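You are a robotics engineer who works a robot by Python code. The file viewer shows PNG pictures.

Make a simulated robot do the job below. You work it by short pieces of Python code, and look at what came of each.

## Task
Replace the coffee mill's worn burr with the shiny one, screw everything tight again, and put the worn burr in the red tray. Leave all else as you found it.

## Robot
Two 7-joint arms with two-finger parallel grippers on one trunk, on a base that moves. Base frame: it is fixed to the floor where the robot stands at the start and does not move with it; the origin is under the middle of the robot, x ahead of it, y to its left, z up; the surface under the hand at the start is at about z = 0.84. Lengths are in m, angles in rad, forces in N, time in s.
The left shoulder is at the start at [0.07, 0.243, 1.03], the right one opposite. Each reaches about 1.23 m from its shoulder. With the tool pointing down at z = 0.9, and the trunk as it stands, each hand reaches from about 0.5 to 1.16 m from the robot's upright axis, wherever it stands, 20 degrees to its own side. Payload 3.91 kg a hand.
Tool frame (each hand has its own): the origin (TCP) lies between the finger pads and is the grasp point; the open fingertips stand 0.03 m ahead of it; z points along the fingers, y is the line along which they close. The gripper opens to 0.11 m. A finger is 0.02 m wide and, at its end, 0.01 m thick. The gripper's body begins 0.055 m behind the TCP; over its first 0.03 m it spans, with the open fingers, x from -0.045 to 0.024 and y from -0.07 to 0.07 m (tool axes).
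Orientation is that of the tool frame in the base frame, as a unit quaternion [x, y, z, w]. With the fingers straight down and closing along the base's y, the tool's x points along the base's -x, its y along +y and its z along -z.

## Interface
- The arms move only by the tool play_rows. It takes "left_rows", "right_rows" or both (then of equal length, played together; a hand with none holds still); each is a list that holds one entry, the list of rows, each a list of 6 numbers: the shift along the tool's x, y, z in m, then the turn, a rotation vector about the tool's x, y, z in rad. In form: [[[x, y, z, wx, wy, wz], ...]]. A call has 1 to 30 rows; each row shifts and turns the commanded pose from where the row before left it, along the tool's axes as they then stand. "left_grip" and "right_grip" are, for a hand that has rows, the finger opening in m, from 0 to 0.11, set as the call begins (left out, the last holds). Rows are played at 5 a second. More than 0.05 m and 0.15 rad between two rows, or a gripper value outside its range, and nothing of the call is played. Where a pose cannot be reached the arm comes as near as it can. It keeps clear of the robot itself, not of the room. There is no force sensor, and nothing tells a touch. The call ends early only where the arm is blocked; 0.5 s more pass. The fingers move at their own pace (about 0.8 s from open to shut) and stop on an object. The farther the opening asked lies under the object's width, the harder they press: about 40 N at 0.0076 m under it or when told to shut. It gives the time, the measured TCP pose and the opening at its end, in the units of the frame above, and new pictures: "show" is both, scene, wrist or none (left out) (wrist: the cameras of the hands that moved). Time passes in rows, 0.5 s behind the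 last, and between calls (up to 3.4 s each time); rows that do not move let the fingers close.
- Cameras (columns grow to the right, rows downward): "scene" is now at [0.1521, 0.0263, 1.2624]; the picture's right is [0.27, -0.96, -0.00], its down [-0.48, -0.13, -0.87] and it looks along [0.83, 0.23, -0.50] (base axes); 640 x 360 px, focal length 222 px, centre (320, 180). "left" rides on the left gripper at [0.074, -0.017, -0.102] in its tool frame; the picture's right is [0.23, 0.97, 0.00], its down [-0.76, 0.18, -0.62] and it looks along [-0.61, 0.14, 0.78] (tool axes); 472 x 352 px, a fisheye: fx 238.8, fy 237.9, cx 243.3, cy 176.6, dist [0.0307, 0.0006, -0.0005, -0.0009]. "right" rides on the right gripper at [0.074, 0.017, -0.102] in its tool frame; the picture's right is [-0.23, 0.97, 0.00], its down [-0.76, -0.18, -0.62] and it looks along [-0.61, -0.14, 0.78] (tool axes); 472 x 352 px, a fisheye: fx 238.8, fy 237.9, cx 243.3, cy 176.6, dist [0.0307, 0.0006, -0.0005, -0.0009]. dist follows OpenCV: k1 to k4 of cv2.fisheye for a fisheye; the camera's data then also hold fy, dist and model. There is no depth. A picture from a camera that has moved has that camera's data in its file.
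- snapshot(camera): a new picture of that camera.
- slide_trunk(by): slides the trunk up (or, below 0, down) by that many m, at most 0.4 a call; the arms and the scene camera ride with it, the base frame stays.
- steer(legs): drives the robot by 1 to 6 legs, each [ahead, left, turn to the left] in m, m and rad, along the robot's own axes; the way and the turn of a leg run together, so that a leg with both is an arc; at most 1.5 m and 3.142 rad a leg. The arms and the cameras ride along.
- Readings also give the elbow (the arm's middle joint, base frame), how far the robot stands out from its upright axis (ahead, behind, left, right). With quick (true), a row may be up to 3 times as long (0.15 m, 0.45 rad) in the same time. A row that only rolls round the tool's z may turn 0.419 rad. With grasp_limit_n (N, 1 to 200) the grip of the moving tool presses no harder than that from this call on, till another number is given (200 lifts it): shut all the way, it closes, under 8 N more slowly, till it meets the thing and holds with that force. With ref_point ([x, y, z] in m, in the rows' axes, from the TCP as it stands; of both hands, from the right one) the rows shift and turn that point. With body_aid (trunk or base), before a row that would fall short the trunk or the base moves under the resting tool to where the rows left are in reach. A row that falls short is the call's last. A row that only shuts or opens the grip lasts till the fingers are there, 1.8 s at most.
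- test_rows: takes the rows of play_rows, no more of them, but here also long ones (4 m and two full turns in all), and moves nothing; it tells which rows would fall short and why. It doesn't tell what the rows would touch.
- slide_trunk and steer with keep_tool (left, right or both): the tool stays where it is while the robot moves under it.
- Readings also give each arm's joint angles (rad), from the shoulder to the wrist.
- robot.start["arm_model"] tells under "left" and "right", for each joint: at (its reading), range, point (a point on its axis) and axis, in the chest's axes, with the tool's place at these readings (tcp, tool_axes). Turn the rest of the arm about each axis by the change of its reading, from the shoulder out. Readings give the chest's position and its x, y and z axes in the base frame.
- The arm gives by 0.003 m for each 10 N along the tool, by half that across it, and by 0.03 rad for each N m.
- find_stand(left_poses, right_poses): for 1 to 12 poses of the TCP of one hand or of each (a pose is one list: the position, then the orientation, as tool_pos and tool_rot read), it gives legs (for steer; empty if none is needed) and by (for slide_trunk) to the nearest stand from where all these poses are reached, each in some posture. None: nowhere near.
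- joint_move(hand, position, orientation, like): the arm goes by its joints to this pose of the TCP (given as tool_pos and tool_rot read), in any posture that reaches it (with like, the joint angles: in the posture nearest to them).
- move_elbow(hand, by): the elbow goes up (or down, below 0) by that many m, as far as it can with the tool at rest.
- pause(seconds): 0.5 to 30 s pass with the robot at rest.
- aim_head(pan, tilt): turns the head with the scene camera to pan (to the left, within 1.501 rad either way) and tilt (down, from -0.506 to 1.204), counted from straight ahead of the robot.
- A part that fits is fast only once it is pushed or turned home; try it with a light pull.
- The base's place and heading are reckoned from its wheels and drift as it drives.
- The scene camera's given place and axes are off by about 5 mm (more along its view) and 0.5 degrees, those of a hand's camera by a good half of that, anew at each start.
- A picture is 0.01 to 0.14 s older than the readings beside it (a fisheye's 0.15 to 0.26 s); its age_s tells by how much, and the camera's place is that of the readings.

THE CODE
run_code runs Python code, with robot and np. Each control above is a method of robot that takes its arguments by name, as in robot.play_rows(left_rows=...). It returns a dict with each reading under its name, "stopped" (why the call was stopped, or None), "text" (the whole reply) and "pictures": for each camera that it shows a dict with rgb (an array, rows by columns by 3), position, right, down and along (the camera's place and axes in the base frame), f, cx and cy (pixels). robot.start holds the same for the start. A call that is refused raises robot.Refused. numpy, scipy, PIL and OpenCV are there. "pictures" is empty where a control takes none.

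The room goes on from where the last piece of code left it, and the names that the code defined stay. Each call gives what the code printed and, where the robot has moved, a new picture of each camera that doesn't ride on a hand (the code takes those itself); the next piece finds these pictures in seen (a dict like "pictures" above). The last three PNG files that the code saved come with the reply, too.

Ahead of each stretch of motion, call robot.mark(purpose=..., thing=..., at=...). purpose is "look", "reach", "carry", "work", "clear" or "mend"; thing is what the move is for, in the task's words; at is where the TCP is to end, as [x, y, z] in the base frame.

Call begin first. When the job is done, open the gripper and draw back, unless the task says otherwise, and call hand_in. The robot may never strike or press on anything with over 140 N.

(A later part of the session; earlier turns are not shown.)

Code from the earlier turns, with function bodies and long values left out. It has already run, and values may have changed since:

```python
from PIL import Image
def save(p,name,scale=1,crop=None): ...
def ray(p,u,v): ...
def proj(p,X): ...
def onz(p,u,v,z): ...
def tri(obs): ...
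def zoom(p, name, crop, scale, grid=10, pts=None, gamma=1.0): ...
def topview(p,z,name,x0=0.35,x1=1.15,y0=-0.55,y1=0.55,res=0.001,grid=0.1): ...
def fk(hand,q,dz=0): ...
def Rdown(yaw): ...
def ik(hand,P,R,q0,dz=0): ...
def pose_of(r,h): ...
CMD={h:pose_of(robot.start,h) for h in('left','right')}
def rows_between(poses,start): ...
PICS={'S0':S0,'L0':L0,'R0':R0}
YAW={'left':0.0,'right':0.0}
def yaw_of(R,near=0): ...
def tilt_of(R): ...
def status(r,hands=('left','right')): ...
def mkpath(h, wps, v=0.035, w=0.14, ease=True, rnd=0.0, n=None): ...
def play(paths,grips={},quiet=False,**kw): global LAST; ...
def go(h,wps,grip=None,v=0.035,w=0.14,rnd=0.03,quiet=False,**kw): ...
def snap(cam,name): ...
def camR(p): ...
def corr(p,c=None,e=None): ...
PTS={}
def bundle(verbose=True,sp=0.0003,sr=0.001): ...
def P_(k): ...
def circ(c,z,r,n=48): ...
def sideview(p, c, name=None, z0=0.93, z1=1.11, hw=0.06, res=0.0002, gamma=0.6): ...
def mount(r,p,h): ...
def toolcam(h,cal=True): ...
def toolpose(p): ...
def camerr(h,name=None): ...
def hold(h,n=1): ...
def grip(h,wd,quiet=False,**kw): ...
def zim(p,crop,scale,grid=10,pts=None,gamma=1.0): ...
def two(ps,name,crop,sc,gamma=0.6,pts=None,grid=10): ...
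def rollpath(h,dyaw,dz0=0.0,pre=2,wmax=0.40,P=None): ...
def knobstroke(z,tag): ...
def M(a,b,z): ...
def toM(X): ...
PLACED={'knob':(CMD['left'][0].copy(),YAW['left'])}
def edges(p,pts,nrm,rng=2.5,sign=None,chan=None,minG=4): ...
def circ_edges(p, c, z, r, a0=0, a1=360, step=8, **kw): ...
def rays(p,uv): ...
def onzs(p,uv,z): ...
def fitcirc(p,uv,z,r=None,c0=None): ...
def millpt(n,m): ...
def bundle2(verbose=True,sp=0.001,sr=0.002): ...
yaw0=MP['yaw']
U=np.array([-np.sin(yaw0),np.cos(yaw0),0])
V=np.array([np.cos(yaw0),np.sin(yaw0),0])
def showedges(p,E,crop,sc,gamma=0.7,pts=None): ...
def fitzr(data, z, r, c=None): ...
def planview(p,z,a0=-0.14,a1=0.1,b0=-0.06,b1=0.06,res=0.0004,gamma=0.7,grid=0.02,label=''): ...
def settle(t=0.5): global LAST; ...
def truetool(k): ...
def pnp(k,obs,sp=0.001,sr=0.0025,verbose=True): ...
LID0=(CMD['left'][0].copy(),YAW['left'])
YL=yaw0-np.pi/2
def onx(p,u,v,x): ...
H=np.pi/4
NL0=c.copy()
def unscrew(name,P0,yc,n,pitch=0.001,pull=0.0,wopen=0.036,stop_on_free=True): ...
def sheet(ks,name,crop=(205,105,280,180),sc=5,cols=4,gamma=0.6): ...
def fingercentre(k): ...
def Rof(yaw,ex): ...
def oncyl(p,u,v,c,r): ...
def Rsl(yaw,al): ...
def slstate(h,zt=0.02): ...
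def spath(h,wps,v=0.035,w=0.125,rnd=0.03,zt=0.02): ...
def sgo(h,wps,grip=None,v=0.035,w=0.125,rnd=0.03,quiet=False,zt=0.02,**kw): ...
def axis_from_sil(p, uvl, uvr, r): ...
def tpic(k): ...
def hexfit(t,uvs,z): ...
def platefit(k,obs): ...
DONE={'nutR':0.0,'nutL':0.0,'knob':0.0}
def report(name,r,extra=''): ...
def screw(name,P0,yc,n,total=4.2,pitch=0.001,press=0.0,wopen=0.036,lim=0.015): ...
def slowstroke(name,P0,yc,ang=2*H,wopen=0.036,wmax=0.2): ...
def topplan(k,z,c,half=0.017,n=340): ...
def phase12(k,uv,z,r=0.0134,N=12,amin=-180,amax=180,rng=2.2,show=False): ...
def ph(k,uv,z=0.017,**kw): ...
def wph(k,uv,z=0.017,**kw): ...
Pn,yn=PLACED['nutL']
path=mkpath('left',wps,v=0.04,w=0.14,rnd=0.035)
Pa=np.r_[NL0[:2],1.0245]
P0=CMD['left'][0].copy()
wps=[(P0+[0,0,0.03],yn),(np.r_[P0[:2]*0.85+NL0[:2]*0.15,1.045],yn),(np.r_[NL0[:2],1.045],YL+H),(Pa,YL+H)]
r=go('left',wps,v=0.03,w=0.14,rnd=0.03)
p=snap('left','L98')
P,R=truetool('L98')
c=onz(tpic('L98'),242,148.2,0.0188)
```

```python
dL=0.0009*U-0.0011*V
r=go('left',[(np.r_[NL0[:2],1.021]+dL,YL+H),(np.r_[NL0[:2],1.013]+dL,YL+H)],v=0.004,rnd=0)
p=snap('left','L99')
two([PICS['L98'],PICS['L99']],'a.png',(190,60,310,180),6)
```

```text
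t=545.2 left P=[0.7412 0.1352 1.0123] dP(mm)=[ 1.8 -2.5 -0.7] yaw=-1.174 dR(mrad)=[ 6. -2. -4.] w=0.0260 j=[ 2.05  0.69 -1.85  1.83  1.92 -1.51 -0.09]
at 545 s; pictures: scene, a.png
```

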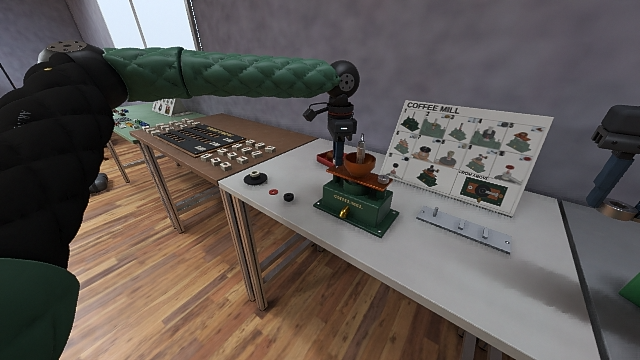

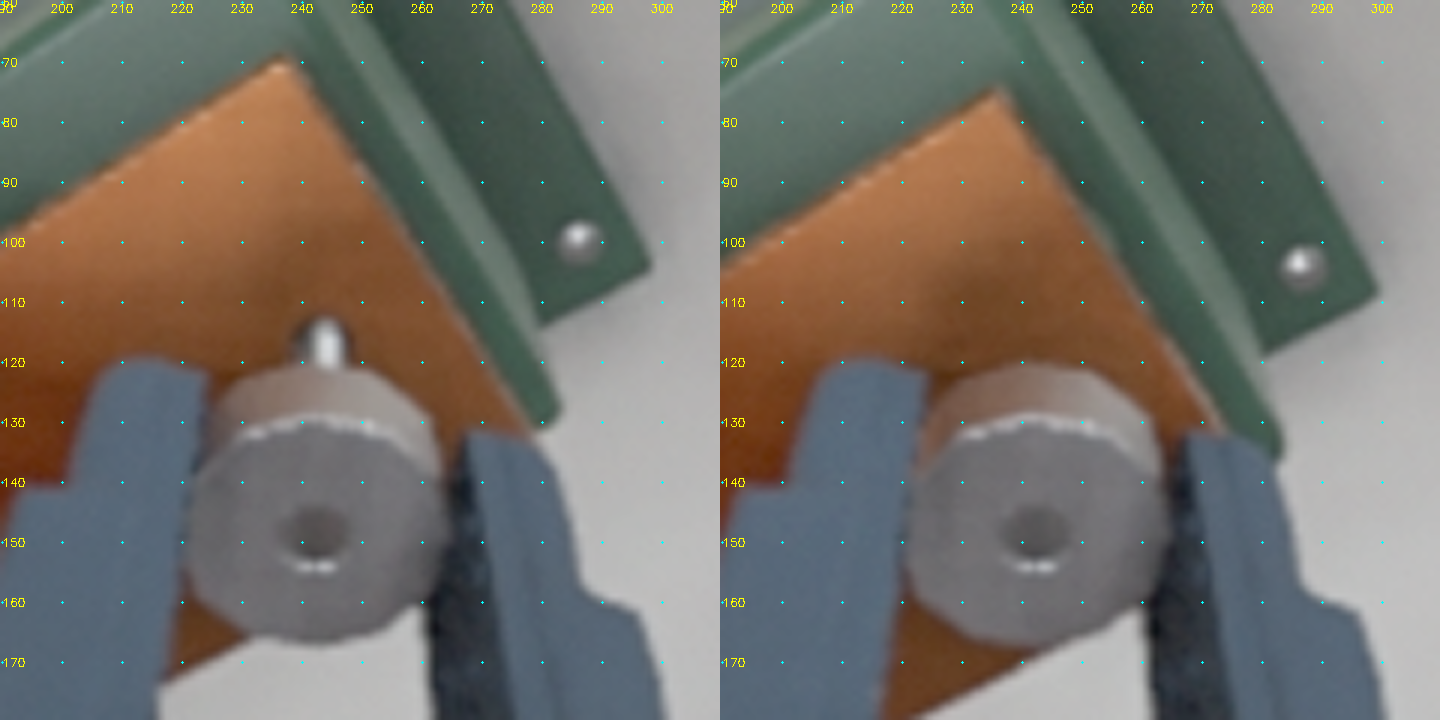

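```python
NL1=NL0+0.5*dL
r=go('left',[(np.r_[NL1[:2],1.0005],YL+H)],v=0.004)
p=snap('left','L100')
assert pose_of(r,'left')[0][2]<1.0052
robot.mark(purpose='work',thing='left thumb nut',at=[float(x) for x in NL1])
r=play({'left':rollpath('left',-2*H,pre=0,wmax=0.30)},quiet=True);DONE['nutL']+=2*H
kl=['L100',report('nutL',r)]
kl+=screw('nutL',NL1+[0,0,0.0005],YL,2,press=0.002)
sheet(kl,'a.png',crop=(215,115,270,175),sc=7)
```

```text
t=546.4 left P=[0.7407 0.1357 1.0042] dP(mm)=[ 1.  -1.4  3.7] yaw=-1.172 dR(mrad)=[ 8. -3. -3.] w=0.0260 j=[ 2.04  0.69 -1.85  1.84  1.91 -1.51 -0.09]
nutL_in1 turns 0.25 z 1.0038 dP [ 1.5 -1.7  3.3] yawerr 0.001 w 0.026 t 548.2 
nutL_in2 turns 0.50 z 1.0006 dP [ 1.2 -1.5  0.2] yawerr 0.005 w 0.0262 t 553.1 open z 1.0010
nutL_in3 turns 0.75 z 1.0004 dP [-0.1 -1.7  0.2] yawerr -0.003 w 0.0261 t 558.3 open z 1.0003
at 558 s; pictures: scene, a.png
```

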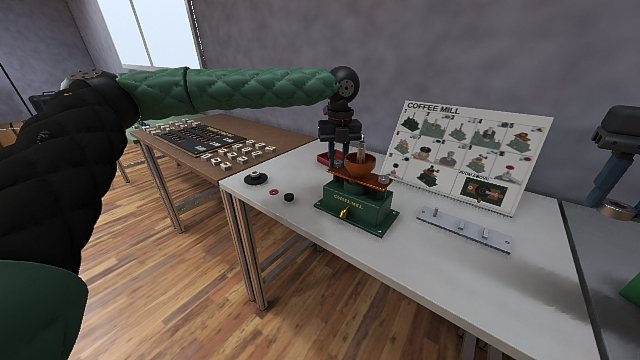

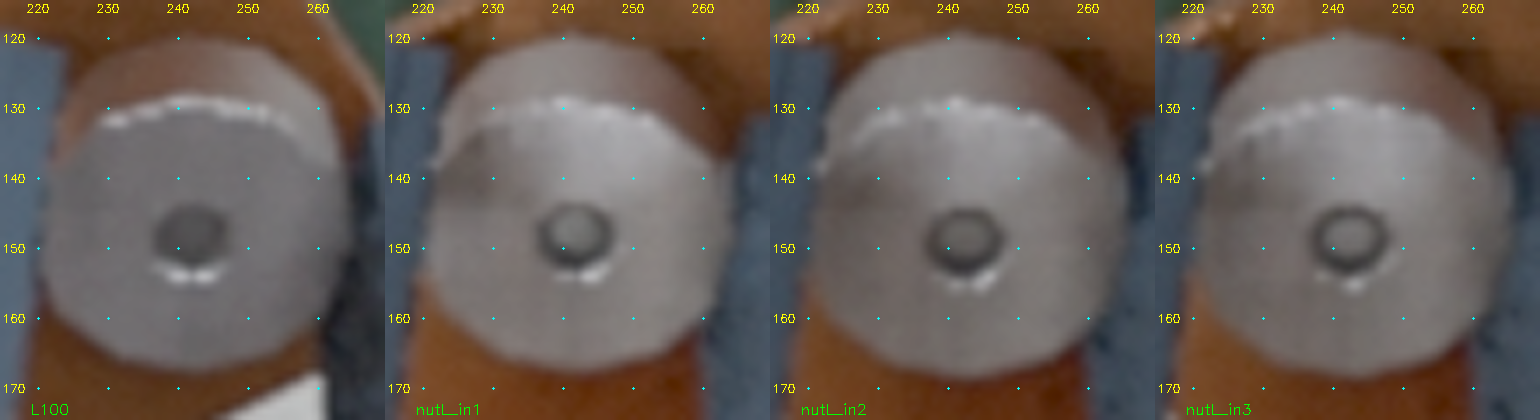

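```python
kl+=screw('nutL',NL1,YL,5,press=0.001)
sheet(kl[1:],'a.png',crop=(222,130,262,170),sc=10)
```

```text
nutL_in4 turns 1.00 z 0.9989 dP [-0.1 -1.1 -1.6] yawerr 0.005 w 0.0259 t 563.7 open z 0.9991
nutL_in5 turns 1.25 z 0.9995 dP [ 0.1 -1.7 -0.7] yawerr -0.005 w 0.0259 t 568.9 open z 1.0001
nutL_in6 turns 1.50 z 0.9999 dP [ 1.5 -1.5 -0. ] yawerr -0.001 w 0.0262 t 574.0 open z 0.9983
nutL_in7 turns 1.75 z 0.9994 dP [ 0.7 -2.1 -0.3] yawerr -0.001 w 0.0259 t 579.1 open z 0.9995
nutL_in8 turns 2.00 z 1.0005 dP [-0.2 -1.4  1. ] yawerr 0.001 w 0.0261 t 584.2 open z 0.9997
at 584 s; pictures: scene, a.png
```

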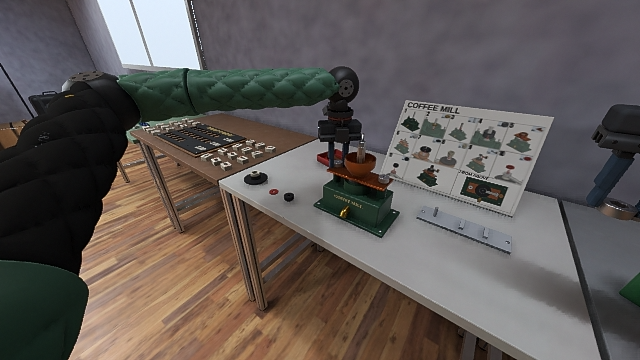

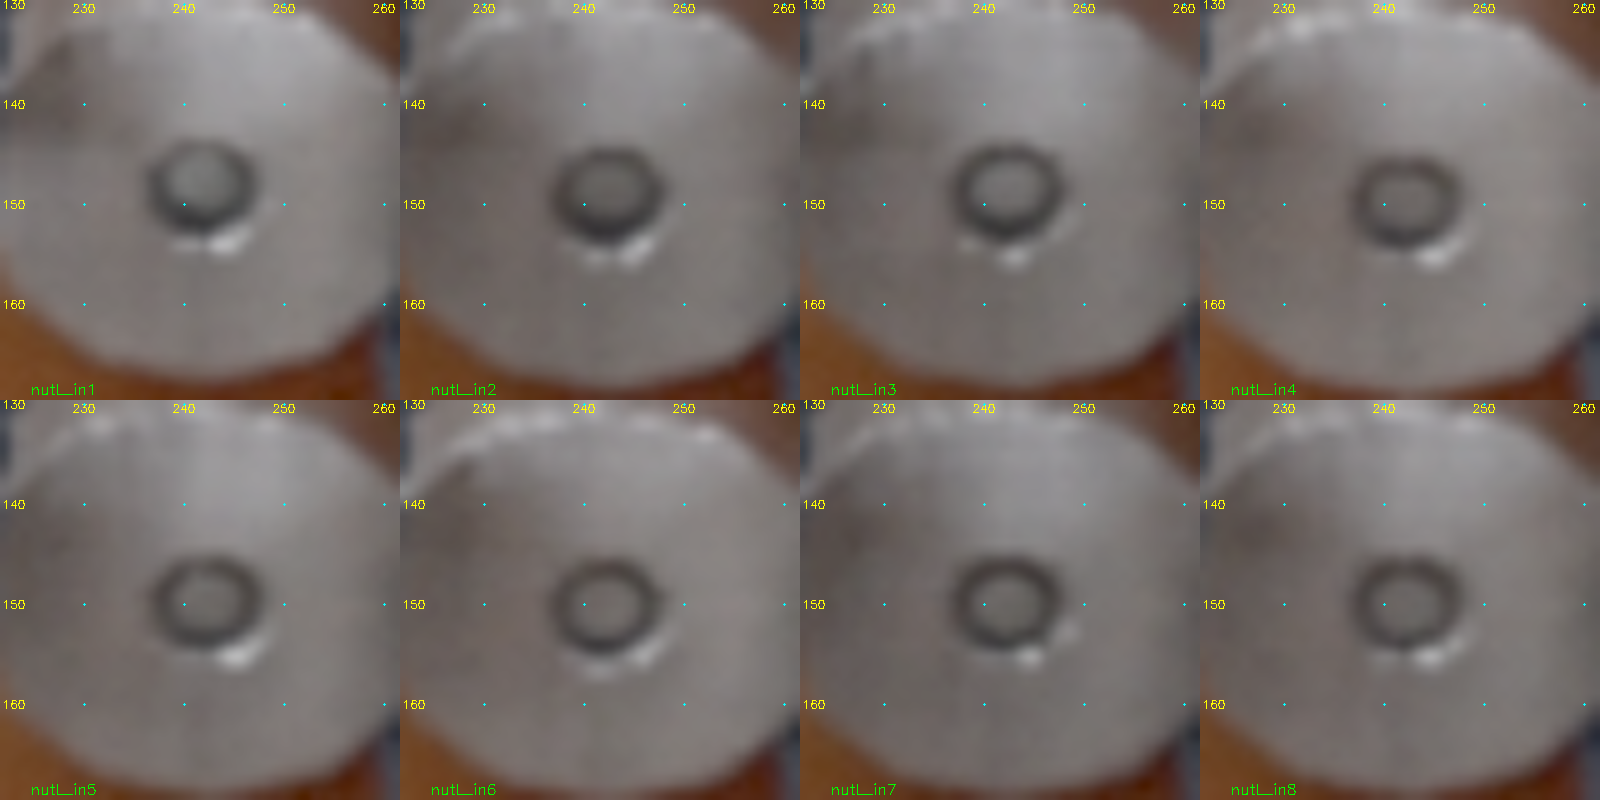

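```python
kl+=screw('nutL',NL1,YL,8,press=0.0)
sheet(kl[-7:]+['L37'],'a.png',crop=(215,120,270,175),sc=7)
```

```text
nutL_in9 turns 2.25 z 0.9985 dP [ 0.5 -1.3 -1.7] yawerr -0.003 w 0.0262 t 589.1 open z 0.9975
nutL_in10 turns 2.50 z 0.9979 dP [ 0.5 -1.8 -2. ] yawerr -0.007 w 0.0259 t 593.8 open z 0.9990
nutL_in11 turns 2.75 z 0.9989 dP [ 0.8 -2.2 -0.8] yawerr -0.005 w 0.026 t 598.5 open z 0.9986
nutL_in12 turns 3.00 z 0.9969 dP [ 0.5 -3.2 -2.5] yawerr -0.001 w 0.0262 t 603.5 open z 0.9988
nutL_in13 turns 3.25 z 0.9969 dP [-1.2 -2.2 -2.3] yawerr -0.003 w 0.0259 t 608.5 open z 0.9975
nutL_in14 turns 3.50 z 0.9965 dP [ 1.1 -2.2 -2.4] yawerr -0.005 w 0.0261 t 613.5 open z 0.9979
nutL_in15 turns 3.75 z 0.9970 dP [ 1.3 -1.6 -1.7] yawerr -0.005 w 0.026 t 618.5 open z 0.9985
nutL_in16 turns 4.00 z 0.9970 dP [ 1.2 -1.9 -1.4] yawerr -0.001 w 0.0263 t 623.4 open z 0.9997
at 623 s; pictures: scene, a.png
```

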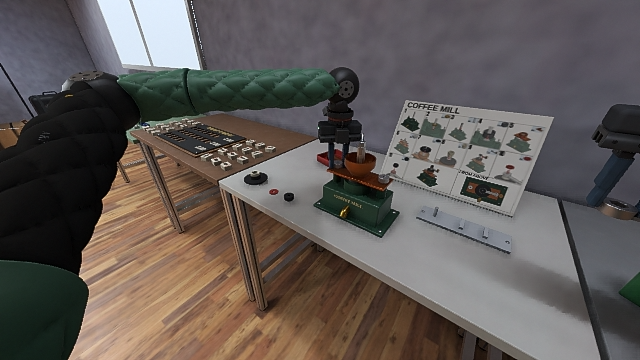

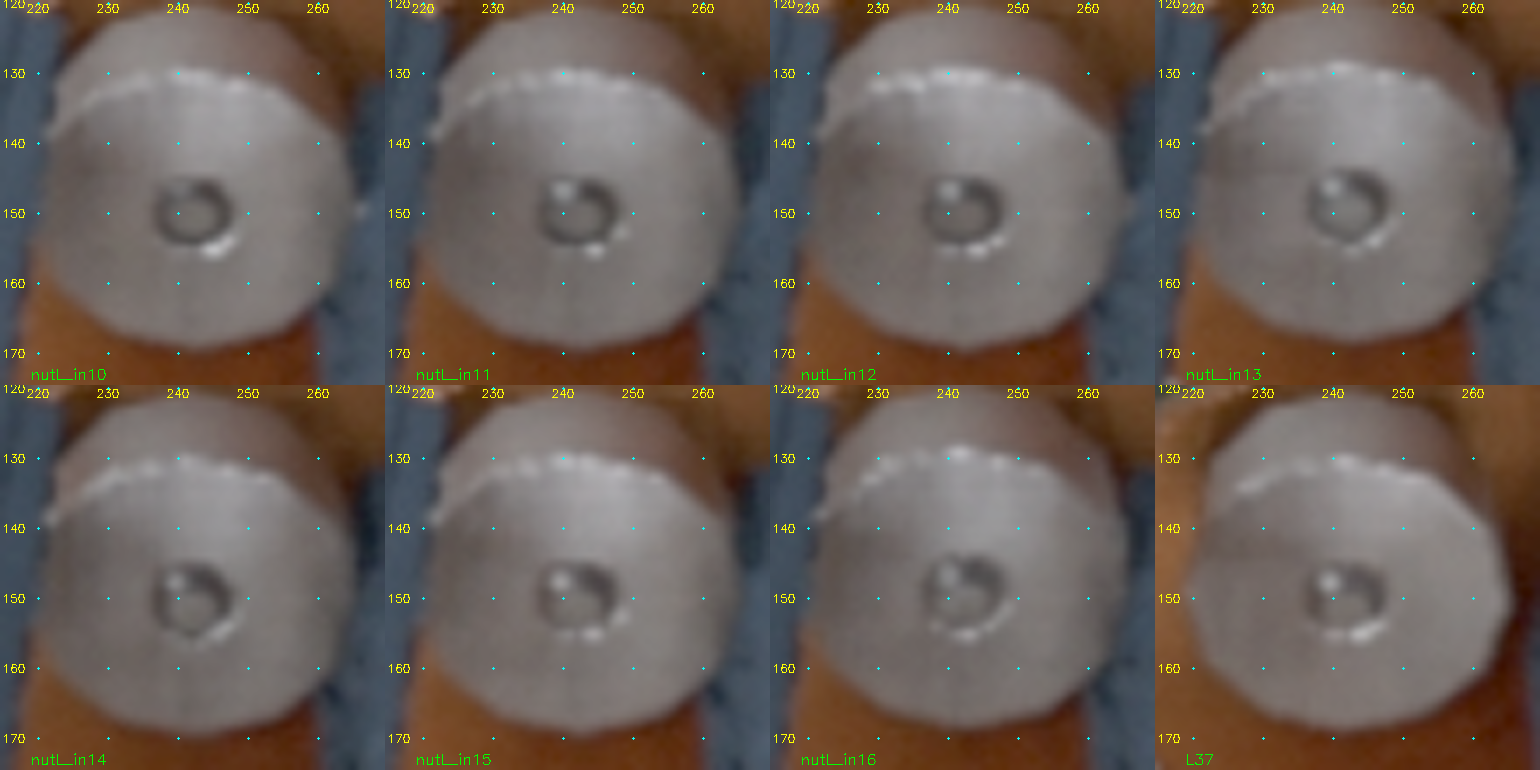

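```python
k1=slowstroke('nutL',NL1,YL,ang=0.87,wmax=0.14)
r=play({'left':rollpath('left',-0.35,pre=0,wmax=0.10)});k2=report('nutL',r)
for kk,uv,z in (('L37',(242,150),0.0185),('nutL_in16',(242.3,149),0.0185),(k1,(242,149.5),0.0185),(k2,(242,149.5),0.0185)):wph(kk,uv,z)
sheet(['L37','nutL_in16',k1,k2],'a.png',crop=(215,115,270,175),sc=7)
```

```text
nutL_in17 turns 4.14 z 0.9975 dP [ 0.4 -2.9 -0.5] yawerr 0.003 w 0.0265 t 628.9 
t=628.9 left P=[0.7401 0.1342 0.9975] dP(mm)=[ 0.4 -2.9 -0.5] yaw=-2.036 dR(mrad)=[4. 0. 3.] w=0.0265 j=[ 1.96  0.7  -1.76  1.84  1.86 -1.56 -0.93]
t=630.4 left P=[0.7403 0.1342 0.996 ] dP(mm)=[ 0.6 -2.9 -2. ] yaw=-2.384 dR(mrad)=[1. 3. 6.] w=0.0263 j=[ 1.94  0.71 -1.74  1.84  1.86 -1.57 -1.28]
nutL_in18 turns 4.14 z 0.9960 dP [ 0.6 -2.9 -2. ] yawerr 0.006 w 0.0263 t 630.4 
L37 yaw 206.5 phase (np.float64(3.5), array([-1.14, -0.55, 13.54]), 0.073, 176) world 23.0
nutL_in16 yaw 203.1 phase (np.float64(0.8), array([-0.5 , -0.52, 13.73]), 0.18, 157) world 22.3
nutL_in17 yaw -116.5 phase (np.float64(-8.0), array([-0.55, -0.36, 13.43]), 0.154, 167) world 11.5
nutL_in18 yaw -136.6 phase (np.float64(0.6), array([-1.4 , -0.3 , 13.39]), 0.189, 175) world 12.8
at 630 s; pictures: scene, a.png
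```

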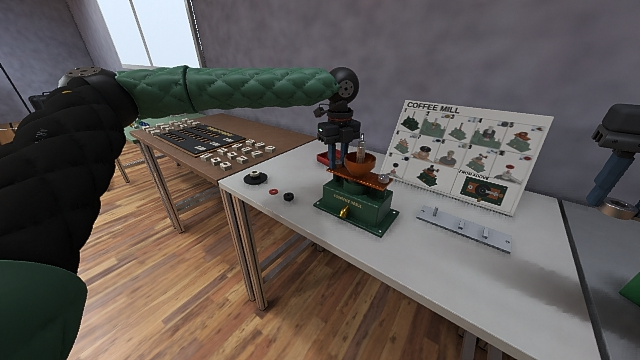

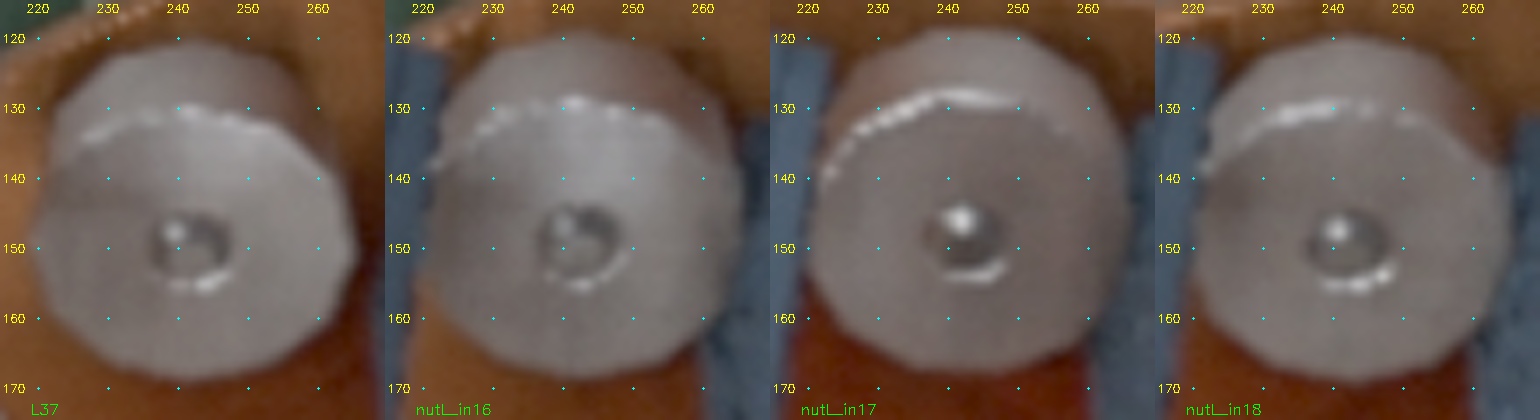

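```python
r=play({'left':rollpath('left',-0.16,pre=0,wmax=0.07)});k3=report('nutL',r)
wph(k3,(242,149.5),0.0185)
two([PICS['L29'],PICS['L30'],PICS['L31']],'a.png',(150,50,340,230),3)
two([PICS['L33'],PICS['L34'],PICS['L35']],'b.png',(150,50,340,230),3)
p=snap('scene','S101');two([PICS['S33'],p],'c.png',(235,160,305,210),11)
```

```text
t=631.4 left P=[0.7405 0.1345 0.9961] dP(mm)=[ 0.8 -2.6 -1.9] yaw=-2.534 dR(mrad)=[ 8.  0. 15.] w=0.0267 j=[ 1.93  0.71 -1.72  1.84  1.84 -1.58 -1.42]
nutL_in19 turns 4.14 z 0.9961 dP [ 0.8 -2.6 -1.9] yawerr 0.015 w 0.0267 t 631.4 
nutL_in19 yaw -145.1 phase (np.float64(-10.0), array([-1.51, -0.36, 13.52]), 0.282, 159) world 14.9
at 631 s; pictures: scene, a.png, b.png, c.png
```

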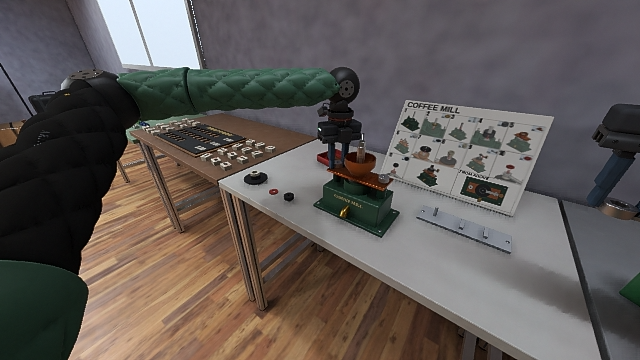

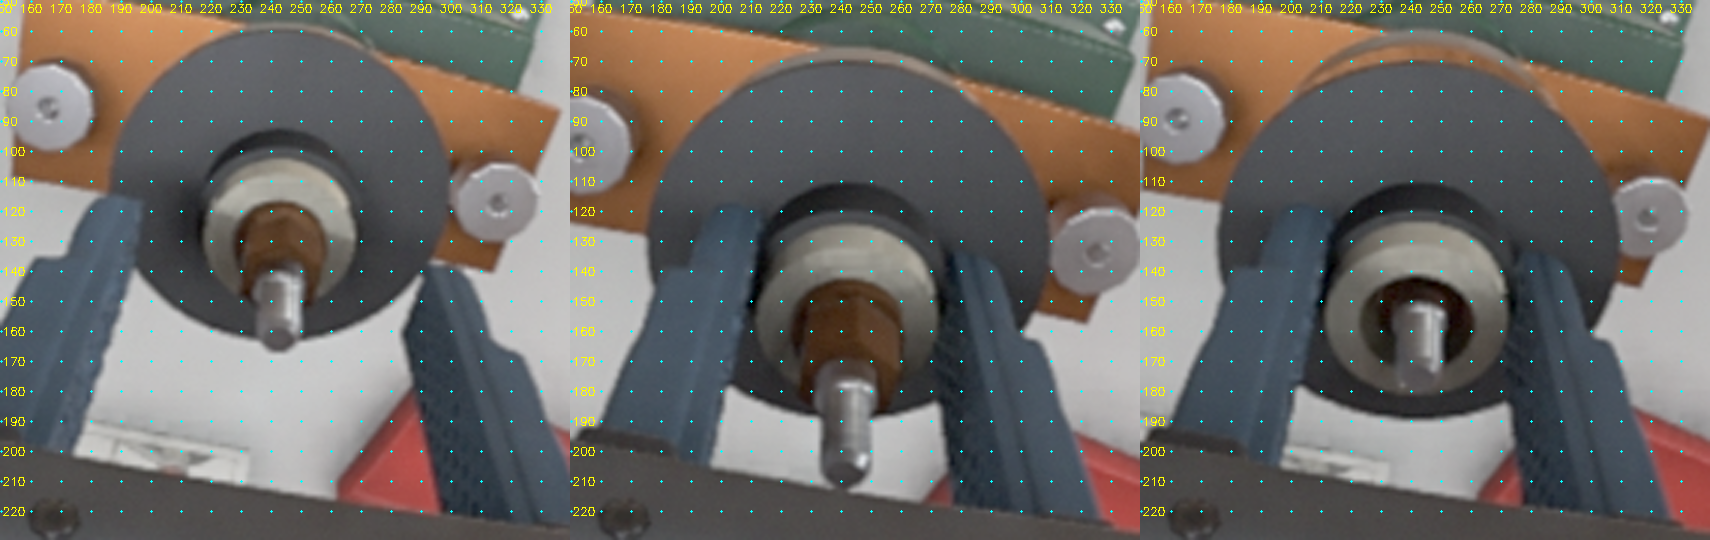

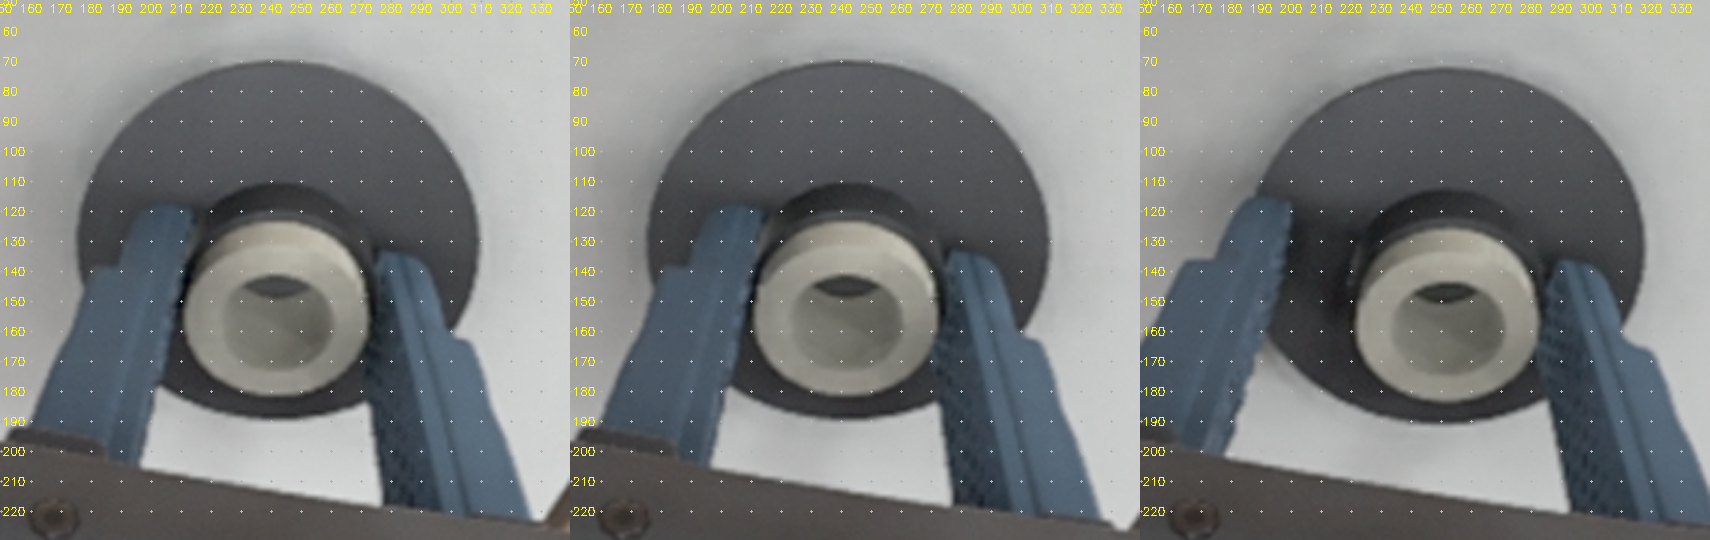

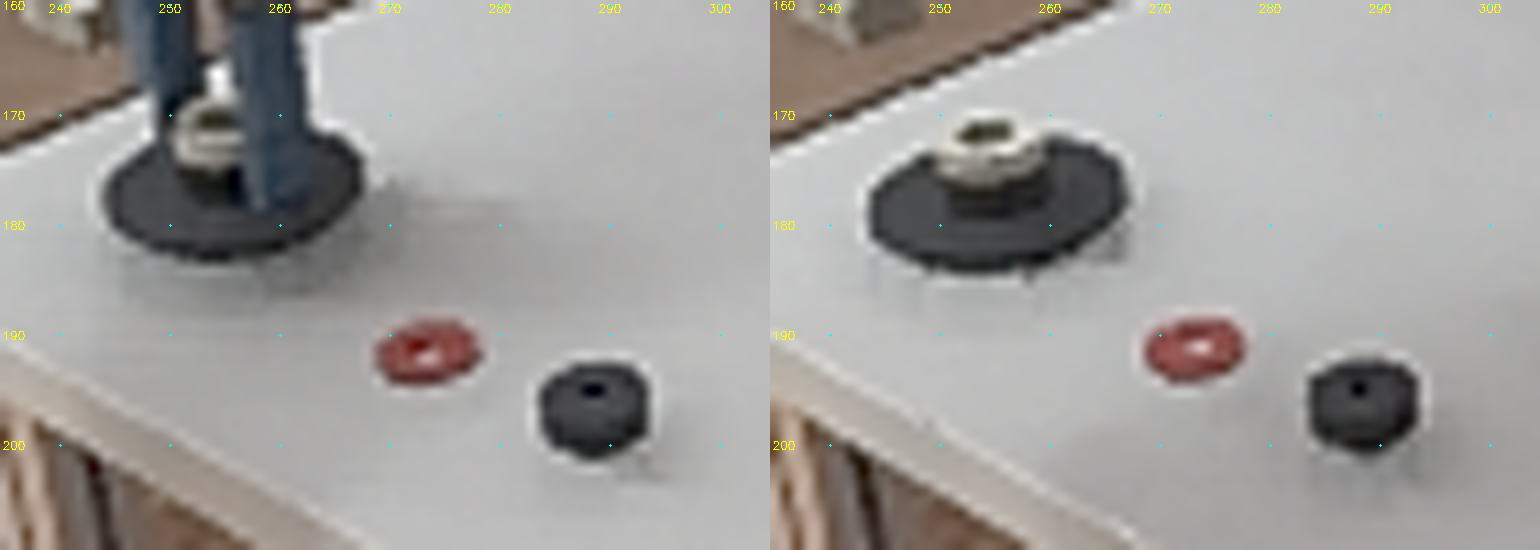

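```python
P0=CMD['left'][0].copy()
robot.mark(purpose='clear',thing='left thumb nut',at=[float(P0[0]),float(P0[1]),1.02])
r=play({'left':hold('left',1)+mkpath('left',[(P0+[0,0,0.022],YAW['left'])],v=0.015)},{'left':0.040})
Pl=PLACED['lid'][0]+0.005*U
robot.mark(purpose='reach',thing='lid with spacer',at=[float(x) for x in Pl])
wps=[(np.r_[P0[:2],1.045],YAW['left']+0.1),(np.r_[Pl[:2],0.98],yaw0),(Pl+[0,0,0.03],yaw0)]
path=mkpath('left',wps,v=0.04,w=0.14,rnd=0.04)
print(len(path),robot.test_rows(left_rows=[rows_between([(x[0],x[1]) for x in path],CMD['left'])])['text'])
r=play({'left':path},{'left':0.060})
settle()
p=snap('left','L102')
two([PICS['L29'],PICS['L102']],'a.png',(160,40,330,200),5)
```

```text
t=632.8 left P=[0.7411 0.1341 1.0194] dP(mm)=[ 1.4 -3.  -0.6] yaw=-2.553 dR(mrad)=[-3. -5. -4.] w=0.0407 j=[ 1.95  0.71 -1.71  1.83  1.87 -1.6  -1.45]
19 every row is in reach
t=637.5 left P=[0.7963 0.4553 0.9065] dP(mm)=[ 2.1 -2.8 -2.5] yaw=-0.387 dR(mrad)=[ 4. -3. -3.] w=0.0594 j=[ 1.98  1.05 -1.98  1.68  1.75 -1.49  0.19]
at 638 s; pictures: scene, a.png
```

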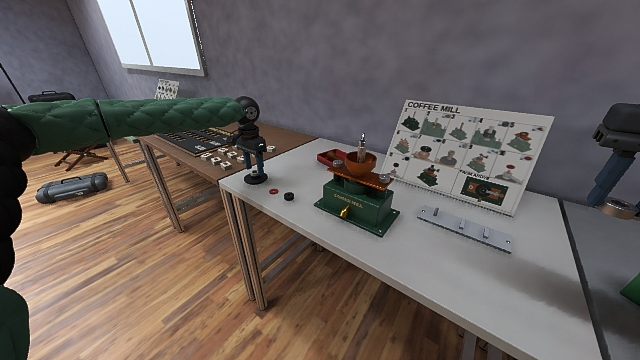

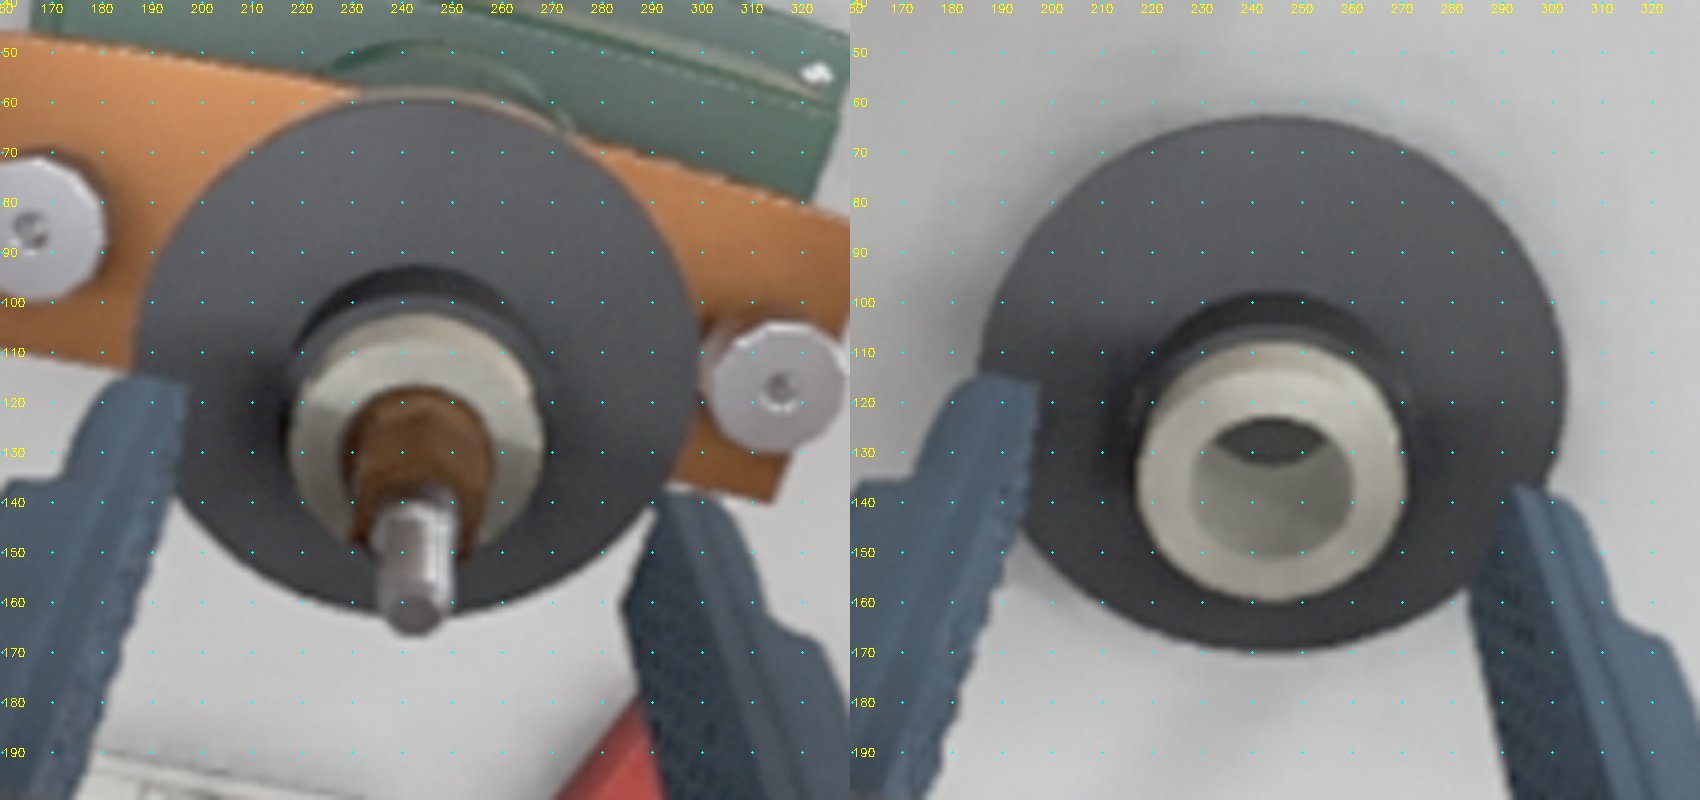

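```python
def cfit(k,uv,z,r,a0=0,a1=360,fixr=False,**kw):
    t=tpic(k);c=onz(t,*uv,z)
    for it in range(3):
        E=circ_edges(t,c,z,r,a0,a1,step=5,**kw);cc,rr,sd=fitcirc(t,E,z,r if fixr else None,c);c=np.r_[cc,z]
    return np.round(c*1e3,2),round(rr*1e3,2),round(sd,2),len(E)
for k,uv,zs in (('L34',(243,128),(0.035,0.037,0.039)),('L102',(244.5,115),(0.061,0.063,0.065))):
    for z in zs: print(k,'lid',cfit(k,uv,z,0.044,-80,80))
for k,uv,zs in (('L34',(242,157),(0.011,0.013,0.015)),('L102',(244,137),(0.037,0.039,0.041))):
    for z in zs: print(k,'spacer',cfit(k,uv,z,0.0173,100,260),cfit(k,uv,z,0.0105))
```

```text
L34 lid (array([ 0.19,  1.3 , 35.  ]), np.float64(45.72), np.float64(0.52), 16)
L34 lid (array([ 4.22, -1.99, 37.  ]), np.float64(43.27), np.float64(0.56), 19)
L34 lid (array([ 3.48, -1.98, 39.  ]), np.float64(43.54), np.float64(0.65), 19)
L102 lid (array([ 4.28, -0.89, 61.  ]), np.float64(42.91), np.float64(0.65), 18)
L102 lid (array([ 3.81, -0.68, 63.  ]), np.float64(42.99), np.float64(0.74), 20)
L102 lid (array([ 1.98, -0.22, 65.  ]), np.float64(43.5), np.float64(0.63), 17)
L34 spacer (array([-1.72, -0.79, 11.  ]), np.float64(17.47), np.float64(0.07), 32) (array([-1.63, -0.68, 11.  ]), np.float64(10.97), np.float64(0.18), 72)
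L34 spacer (array([-3.05, -0.5 , 13.  ]), np.float64(17.78), np.float64(0.07), 32) (array([-2.95, -0.4 , 13.  ]), np.float64(11.16), np.float64(0.19), 72)
L34 spacer (array([-4.33, -0.22, 15.  ]), np.float64(18.1), np.float64(0.07), 32) (array([-4.27, -0.11, 15.  ]), np.float64(11.35), np.float64(0.19), 72)
L102 spacer (array([-2.46,  0.77, 37.  ]), np.float64(17.66), np.float64(0.1), 32) (array([-2.4 ,  0.85, 37.  ]), np.float64(11.01), np.float64(0.1), 72)
L102 spacer (array([-3.52,  1.02, 39.  ]), np.float64(17.93), np.float64(0.1), 32) (array([-3.48,  1.1 , 39.  ]), np.float64(11.17), np.float64(0.1), 72)
L102 spacer (array([-4.58,  1.28, 41.  ]), np.float64(18.2), np.float64(0.1), 32) (array([-4.56,  1.36, 41.  ]), np.float64(11.32), np.float64(0.1), 72)
at 638 s; pictures: none, as the robot has not moved
```

```python
def cfit2(k,c,r,a0=0,a1=360,fixr=False,**kw):
    t=tpic(k);c=np.array(c,float);z=c[2]
    for it in range(3):
        E=circ_edges(t,c,z,r,a0,a1,step=5,**kw);cc,rr,sd=fitcirc(t,E,z,r if fixr else None,c);c=np.r_[cc,z];r=rr
    return np.round(c*1e3,2),round(rr*1e3,2),round(sd,2),len(E)
for z in (0.033,0.035,0.037):
    print('L34',cfit2('L34',(0.0,-0.0007,z),0.044,-85,85,rng=4),'L30',cfit2('L30',(0.0,-0.0007,z),0.044,-85,85,rng=4))
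for z in (0.059,0.061,0.063):
    print('L102',cfit2('L102',(0.0,0.0007,z),0.044,-85,85,rng=4))
for z in (0.009,0.011):print('L30 spacer',cfit('L30',(242,157),z,0.0173,60,110),cfit('L31',(242,157),z,0.0173,100,260))
```

```text
L34 (array([ 0.35, -0.95, 33.  ]), np.float64(43.48), np.float64(0.21), 34) L30 (array([ 0.52, -0.95, 33.  ]), np.float64(43.48), np.float64(0.66), 32)
L34 (array([-0.73, -0.72, 35.  ]), np.float64(44.12), np.float64(0.22), 34) L30 (array([-0.58, -0.72, 35.  ]), np.float64(44.13), np.float64(0.69), 31)
L34 (array([-1.79, -0.49, 37.  ]), np.float64(44.75), np.float64(0.22), 34) L30 (array([-1.67, -0.47, 37.  ]), np.float64(44.79), np.float64(0.69), 31)
L102 (array([-0.53,  0.41, 59.  ]), np.float64(43.75), np.float64(0.19), 33)
L102 (array([-1.44,  0.63, 61.  ]), np.float64(44.28), np.float64(0.19), 33)
L102 (array([-2.32,  0.82, 63.  ]), np.float64(44.79), np.float64(0.2), 33)
L30 spacer (array([ -2.55, -11.99,   9.  ]), np.float64(28.43), np.float64(0.09), 10) (array([-0.17, -0.91,  9.  ]), np.float64(17.21), np.float64(0.08), 32)
L30 spacer (array([ -3.85, -11.85,  11.  ]), np.float64(28.88), np.float64(0.09), 10) (array([-1.5 , -0.62, 11.  ]), np.float64(17.51), np.float64(0.08), 32)
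at 638 s; pictures: none, as the robot has not moved
```

```python
Pg=np.r_[CMD['left'][0][:2],0.8818]+0.0011*U+0.0003*V
robot.mark(purpose='reach',thing='lid with spacer',at=[float(x) for x in Pg])
r=go('left',[(Pg,yaw0)],grip=0.052,v=0.012)
r=grip('left',0.0,grasp_limit_n=30)
p=snap('left','L103')
two([PICS['L34'],PICS['L103']],'a.png',(160,50,330,200),5)
print(cfit2('L103',(0.0,-0.0007,0.0347),0.044,-85,85,rng=4),cfit('L103',(242,157),0.0098,0.0173,100,260))
```

```text
t=639.1 left P=[0.7976 0.456  0.881 ] dP(mm)=[ 2.7 -3.  -0.8] yaw=-0.387 dR(mrad)=[ 2. -2. -3.] w=0.0515 j=[ 1.94  1.05 -1.98  1.68  1.73 -1.46  0.19]
t=640.1 left P=[0.7979 0.456  0.8809] dP(mm)=[ 3.  -3.  -0.9] yaw=-0.387 dR(mrad)=[ 0.  0. -3.] w=0.0392 j=[ 1.94  1.05 -1.98  1.67  1.74 -1.47  0.19]
(array([-0.36, -0.72, 34.7 ]), np.float64(44.1), np.float64(0.19), 34) (array([-0.75, -0.4 ,  9.8 ]), np.float64(17.27), np.float64(0.06), 32)
at 640 s; pictures: scene, a.png
```

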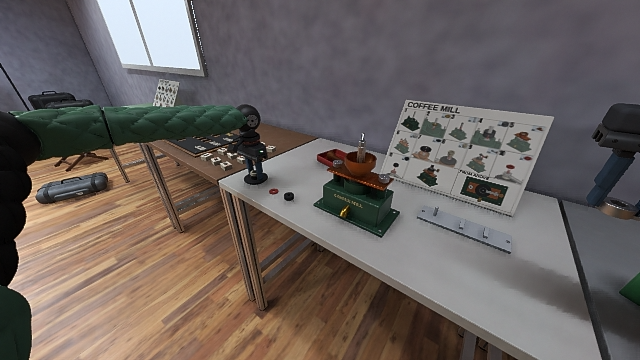

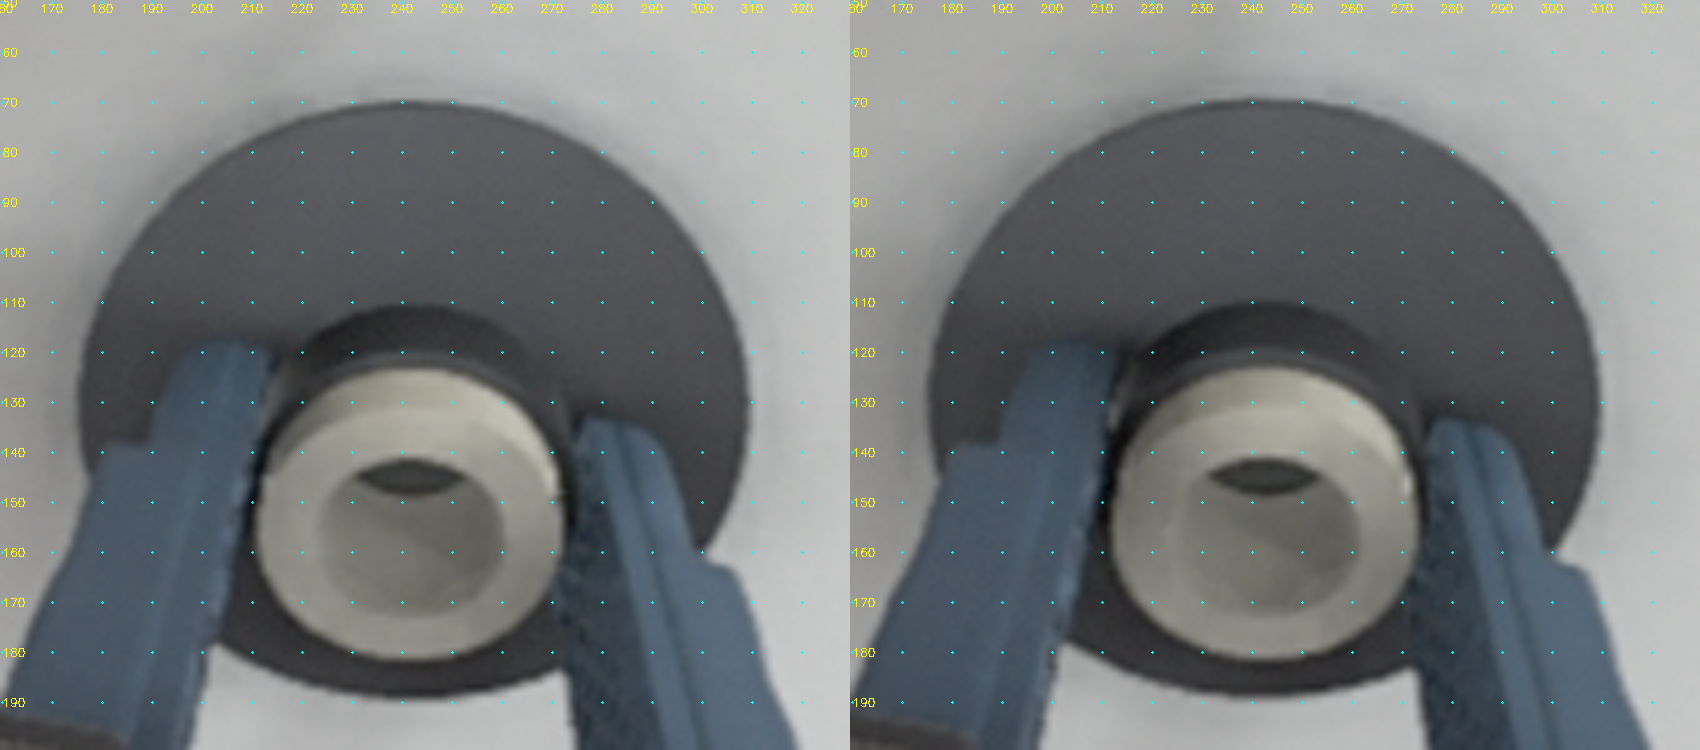

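```python
robot.mark(purpose='carry',thing='lid with spacer',at=[float(x) for x in LID0[0]])
P0=CMD['left'][0].copy();Lx=LID0[0][:2]
wps=[(P0+[0,0,0.06],yaw0),(np.r_[Lx,1.145]+0.13*U,yaw0),(np.r_[Lx,1.145],yaw0),(np.r_[Lx,1.112],yaw0)]
path=mkpath('left',wps,v=0.026,w=0.14,rnd=0.03)
for x in path[-10:]:print(np.round(toM(x[0])*1e3))
print(len(path),robot.test_rows(left_rows=[rows_between([(x[0],x[1]) for x in path],CMD['left'])])['text'])
r=play({'left':path})
settle()
p=snap('left','L104');snap('scene','S104')
zoom(p,'a.png',(140,30,350,200),6,gamma=0.7,pts=[PTS[k] for k in ('pFL','pBL','sFL','sBL','sFR','pFR','pBR','nutL','nutR','spin')])
zoom(PICS['S104'],'b.png',(330,100,400,190),10,gamma=0.7)
print({n:np.round(proj(P_('L104'),PTS[n]),1) for n in ('pFL','pBL','sFL','sBL','sFR','pFR','pBR','nutL','nutR','spin')})
```

```text
[ 177.  -12. 1110.]
[ 157.   -7. 1126.]
[ 136.   -2. 1138.]
[ 112.   -0. 1145.]
[  86.   -0. 1145.]
[  61.   -0. 1145.]
[  36.   -0. 1145.]
[  11.   -0. 1141.]
[   2.   -0. 1123.]
[   2.   -0. 1112.]
23 every row is in reach
t=645.8 left P=[0.7143 0.0671 1.1102] dP(mm)=[ 0.4 -3.4 -1.8] yaw=-0.387 dR(mrad)=[ 0.  0. -3.] w=0.0388 j=[ 2.15  0.58 -1.79  1.78  2.05 -1.58  0.76]
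{'pFL': array([331.3,  79.4]), 'pBL': array([311. , 129.9]), 'sFL': array([319.4,  51.7]), 'sBL': array([298.9, 109.2]), 'sFR': array([182.7,  19.8]), 'pFR': array([168.1,  41.9]), 'pBR': array([162.4,  99.3]), 'nutL': array([312. , 107.7]), 'nutR': array([175.1,  78. ]), 'spin': array([246.5, 139.3])}
at 646 s; pictures: scene, a.png, b.png
```

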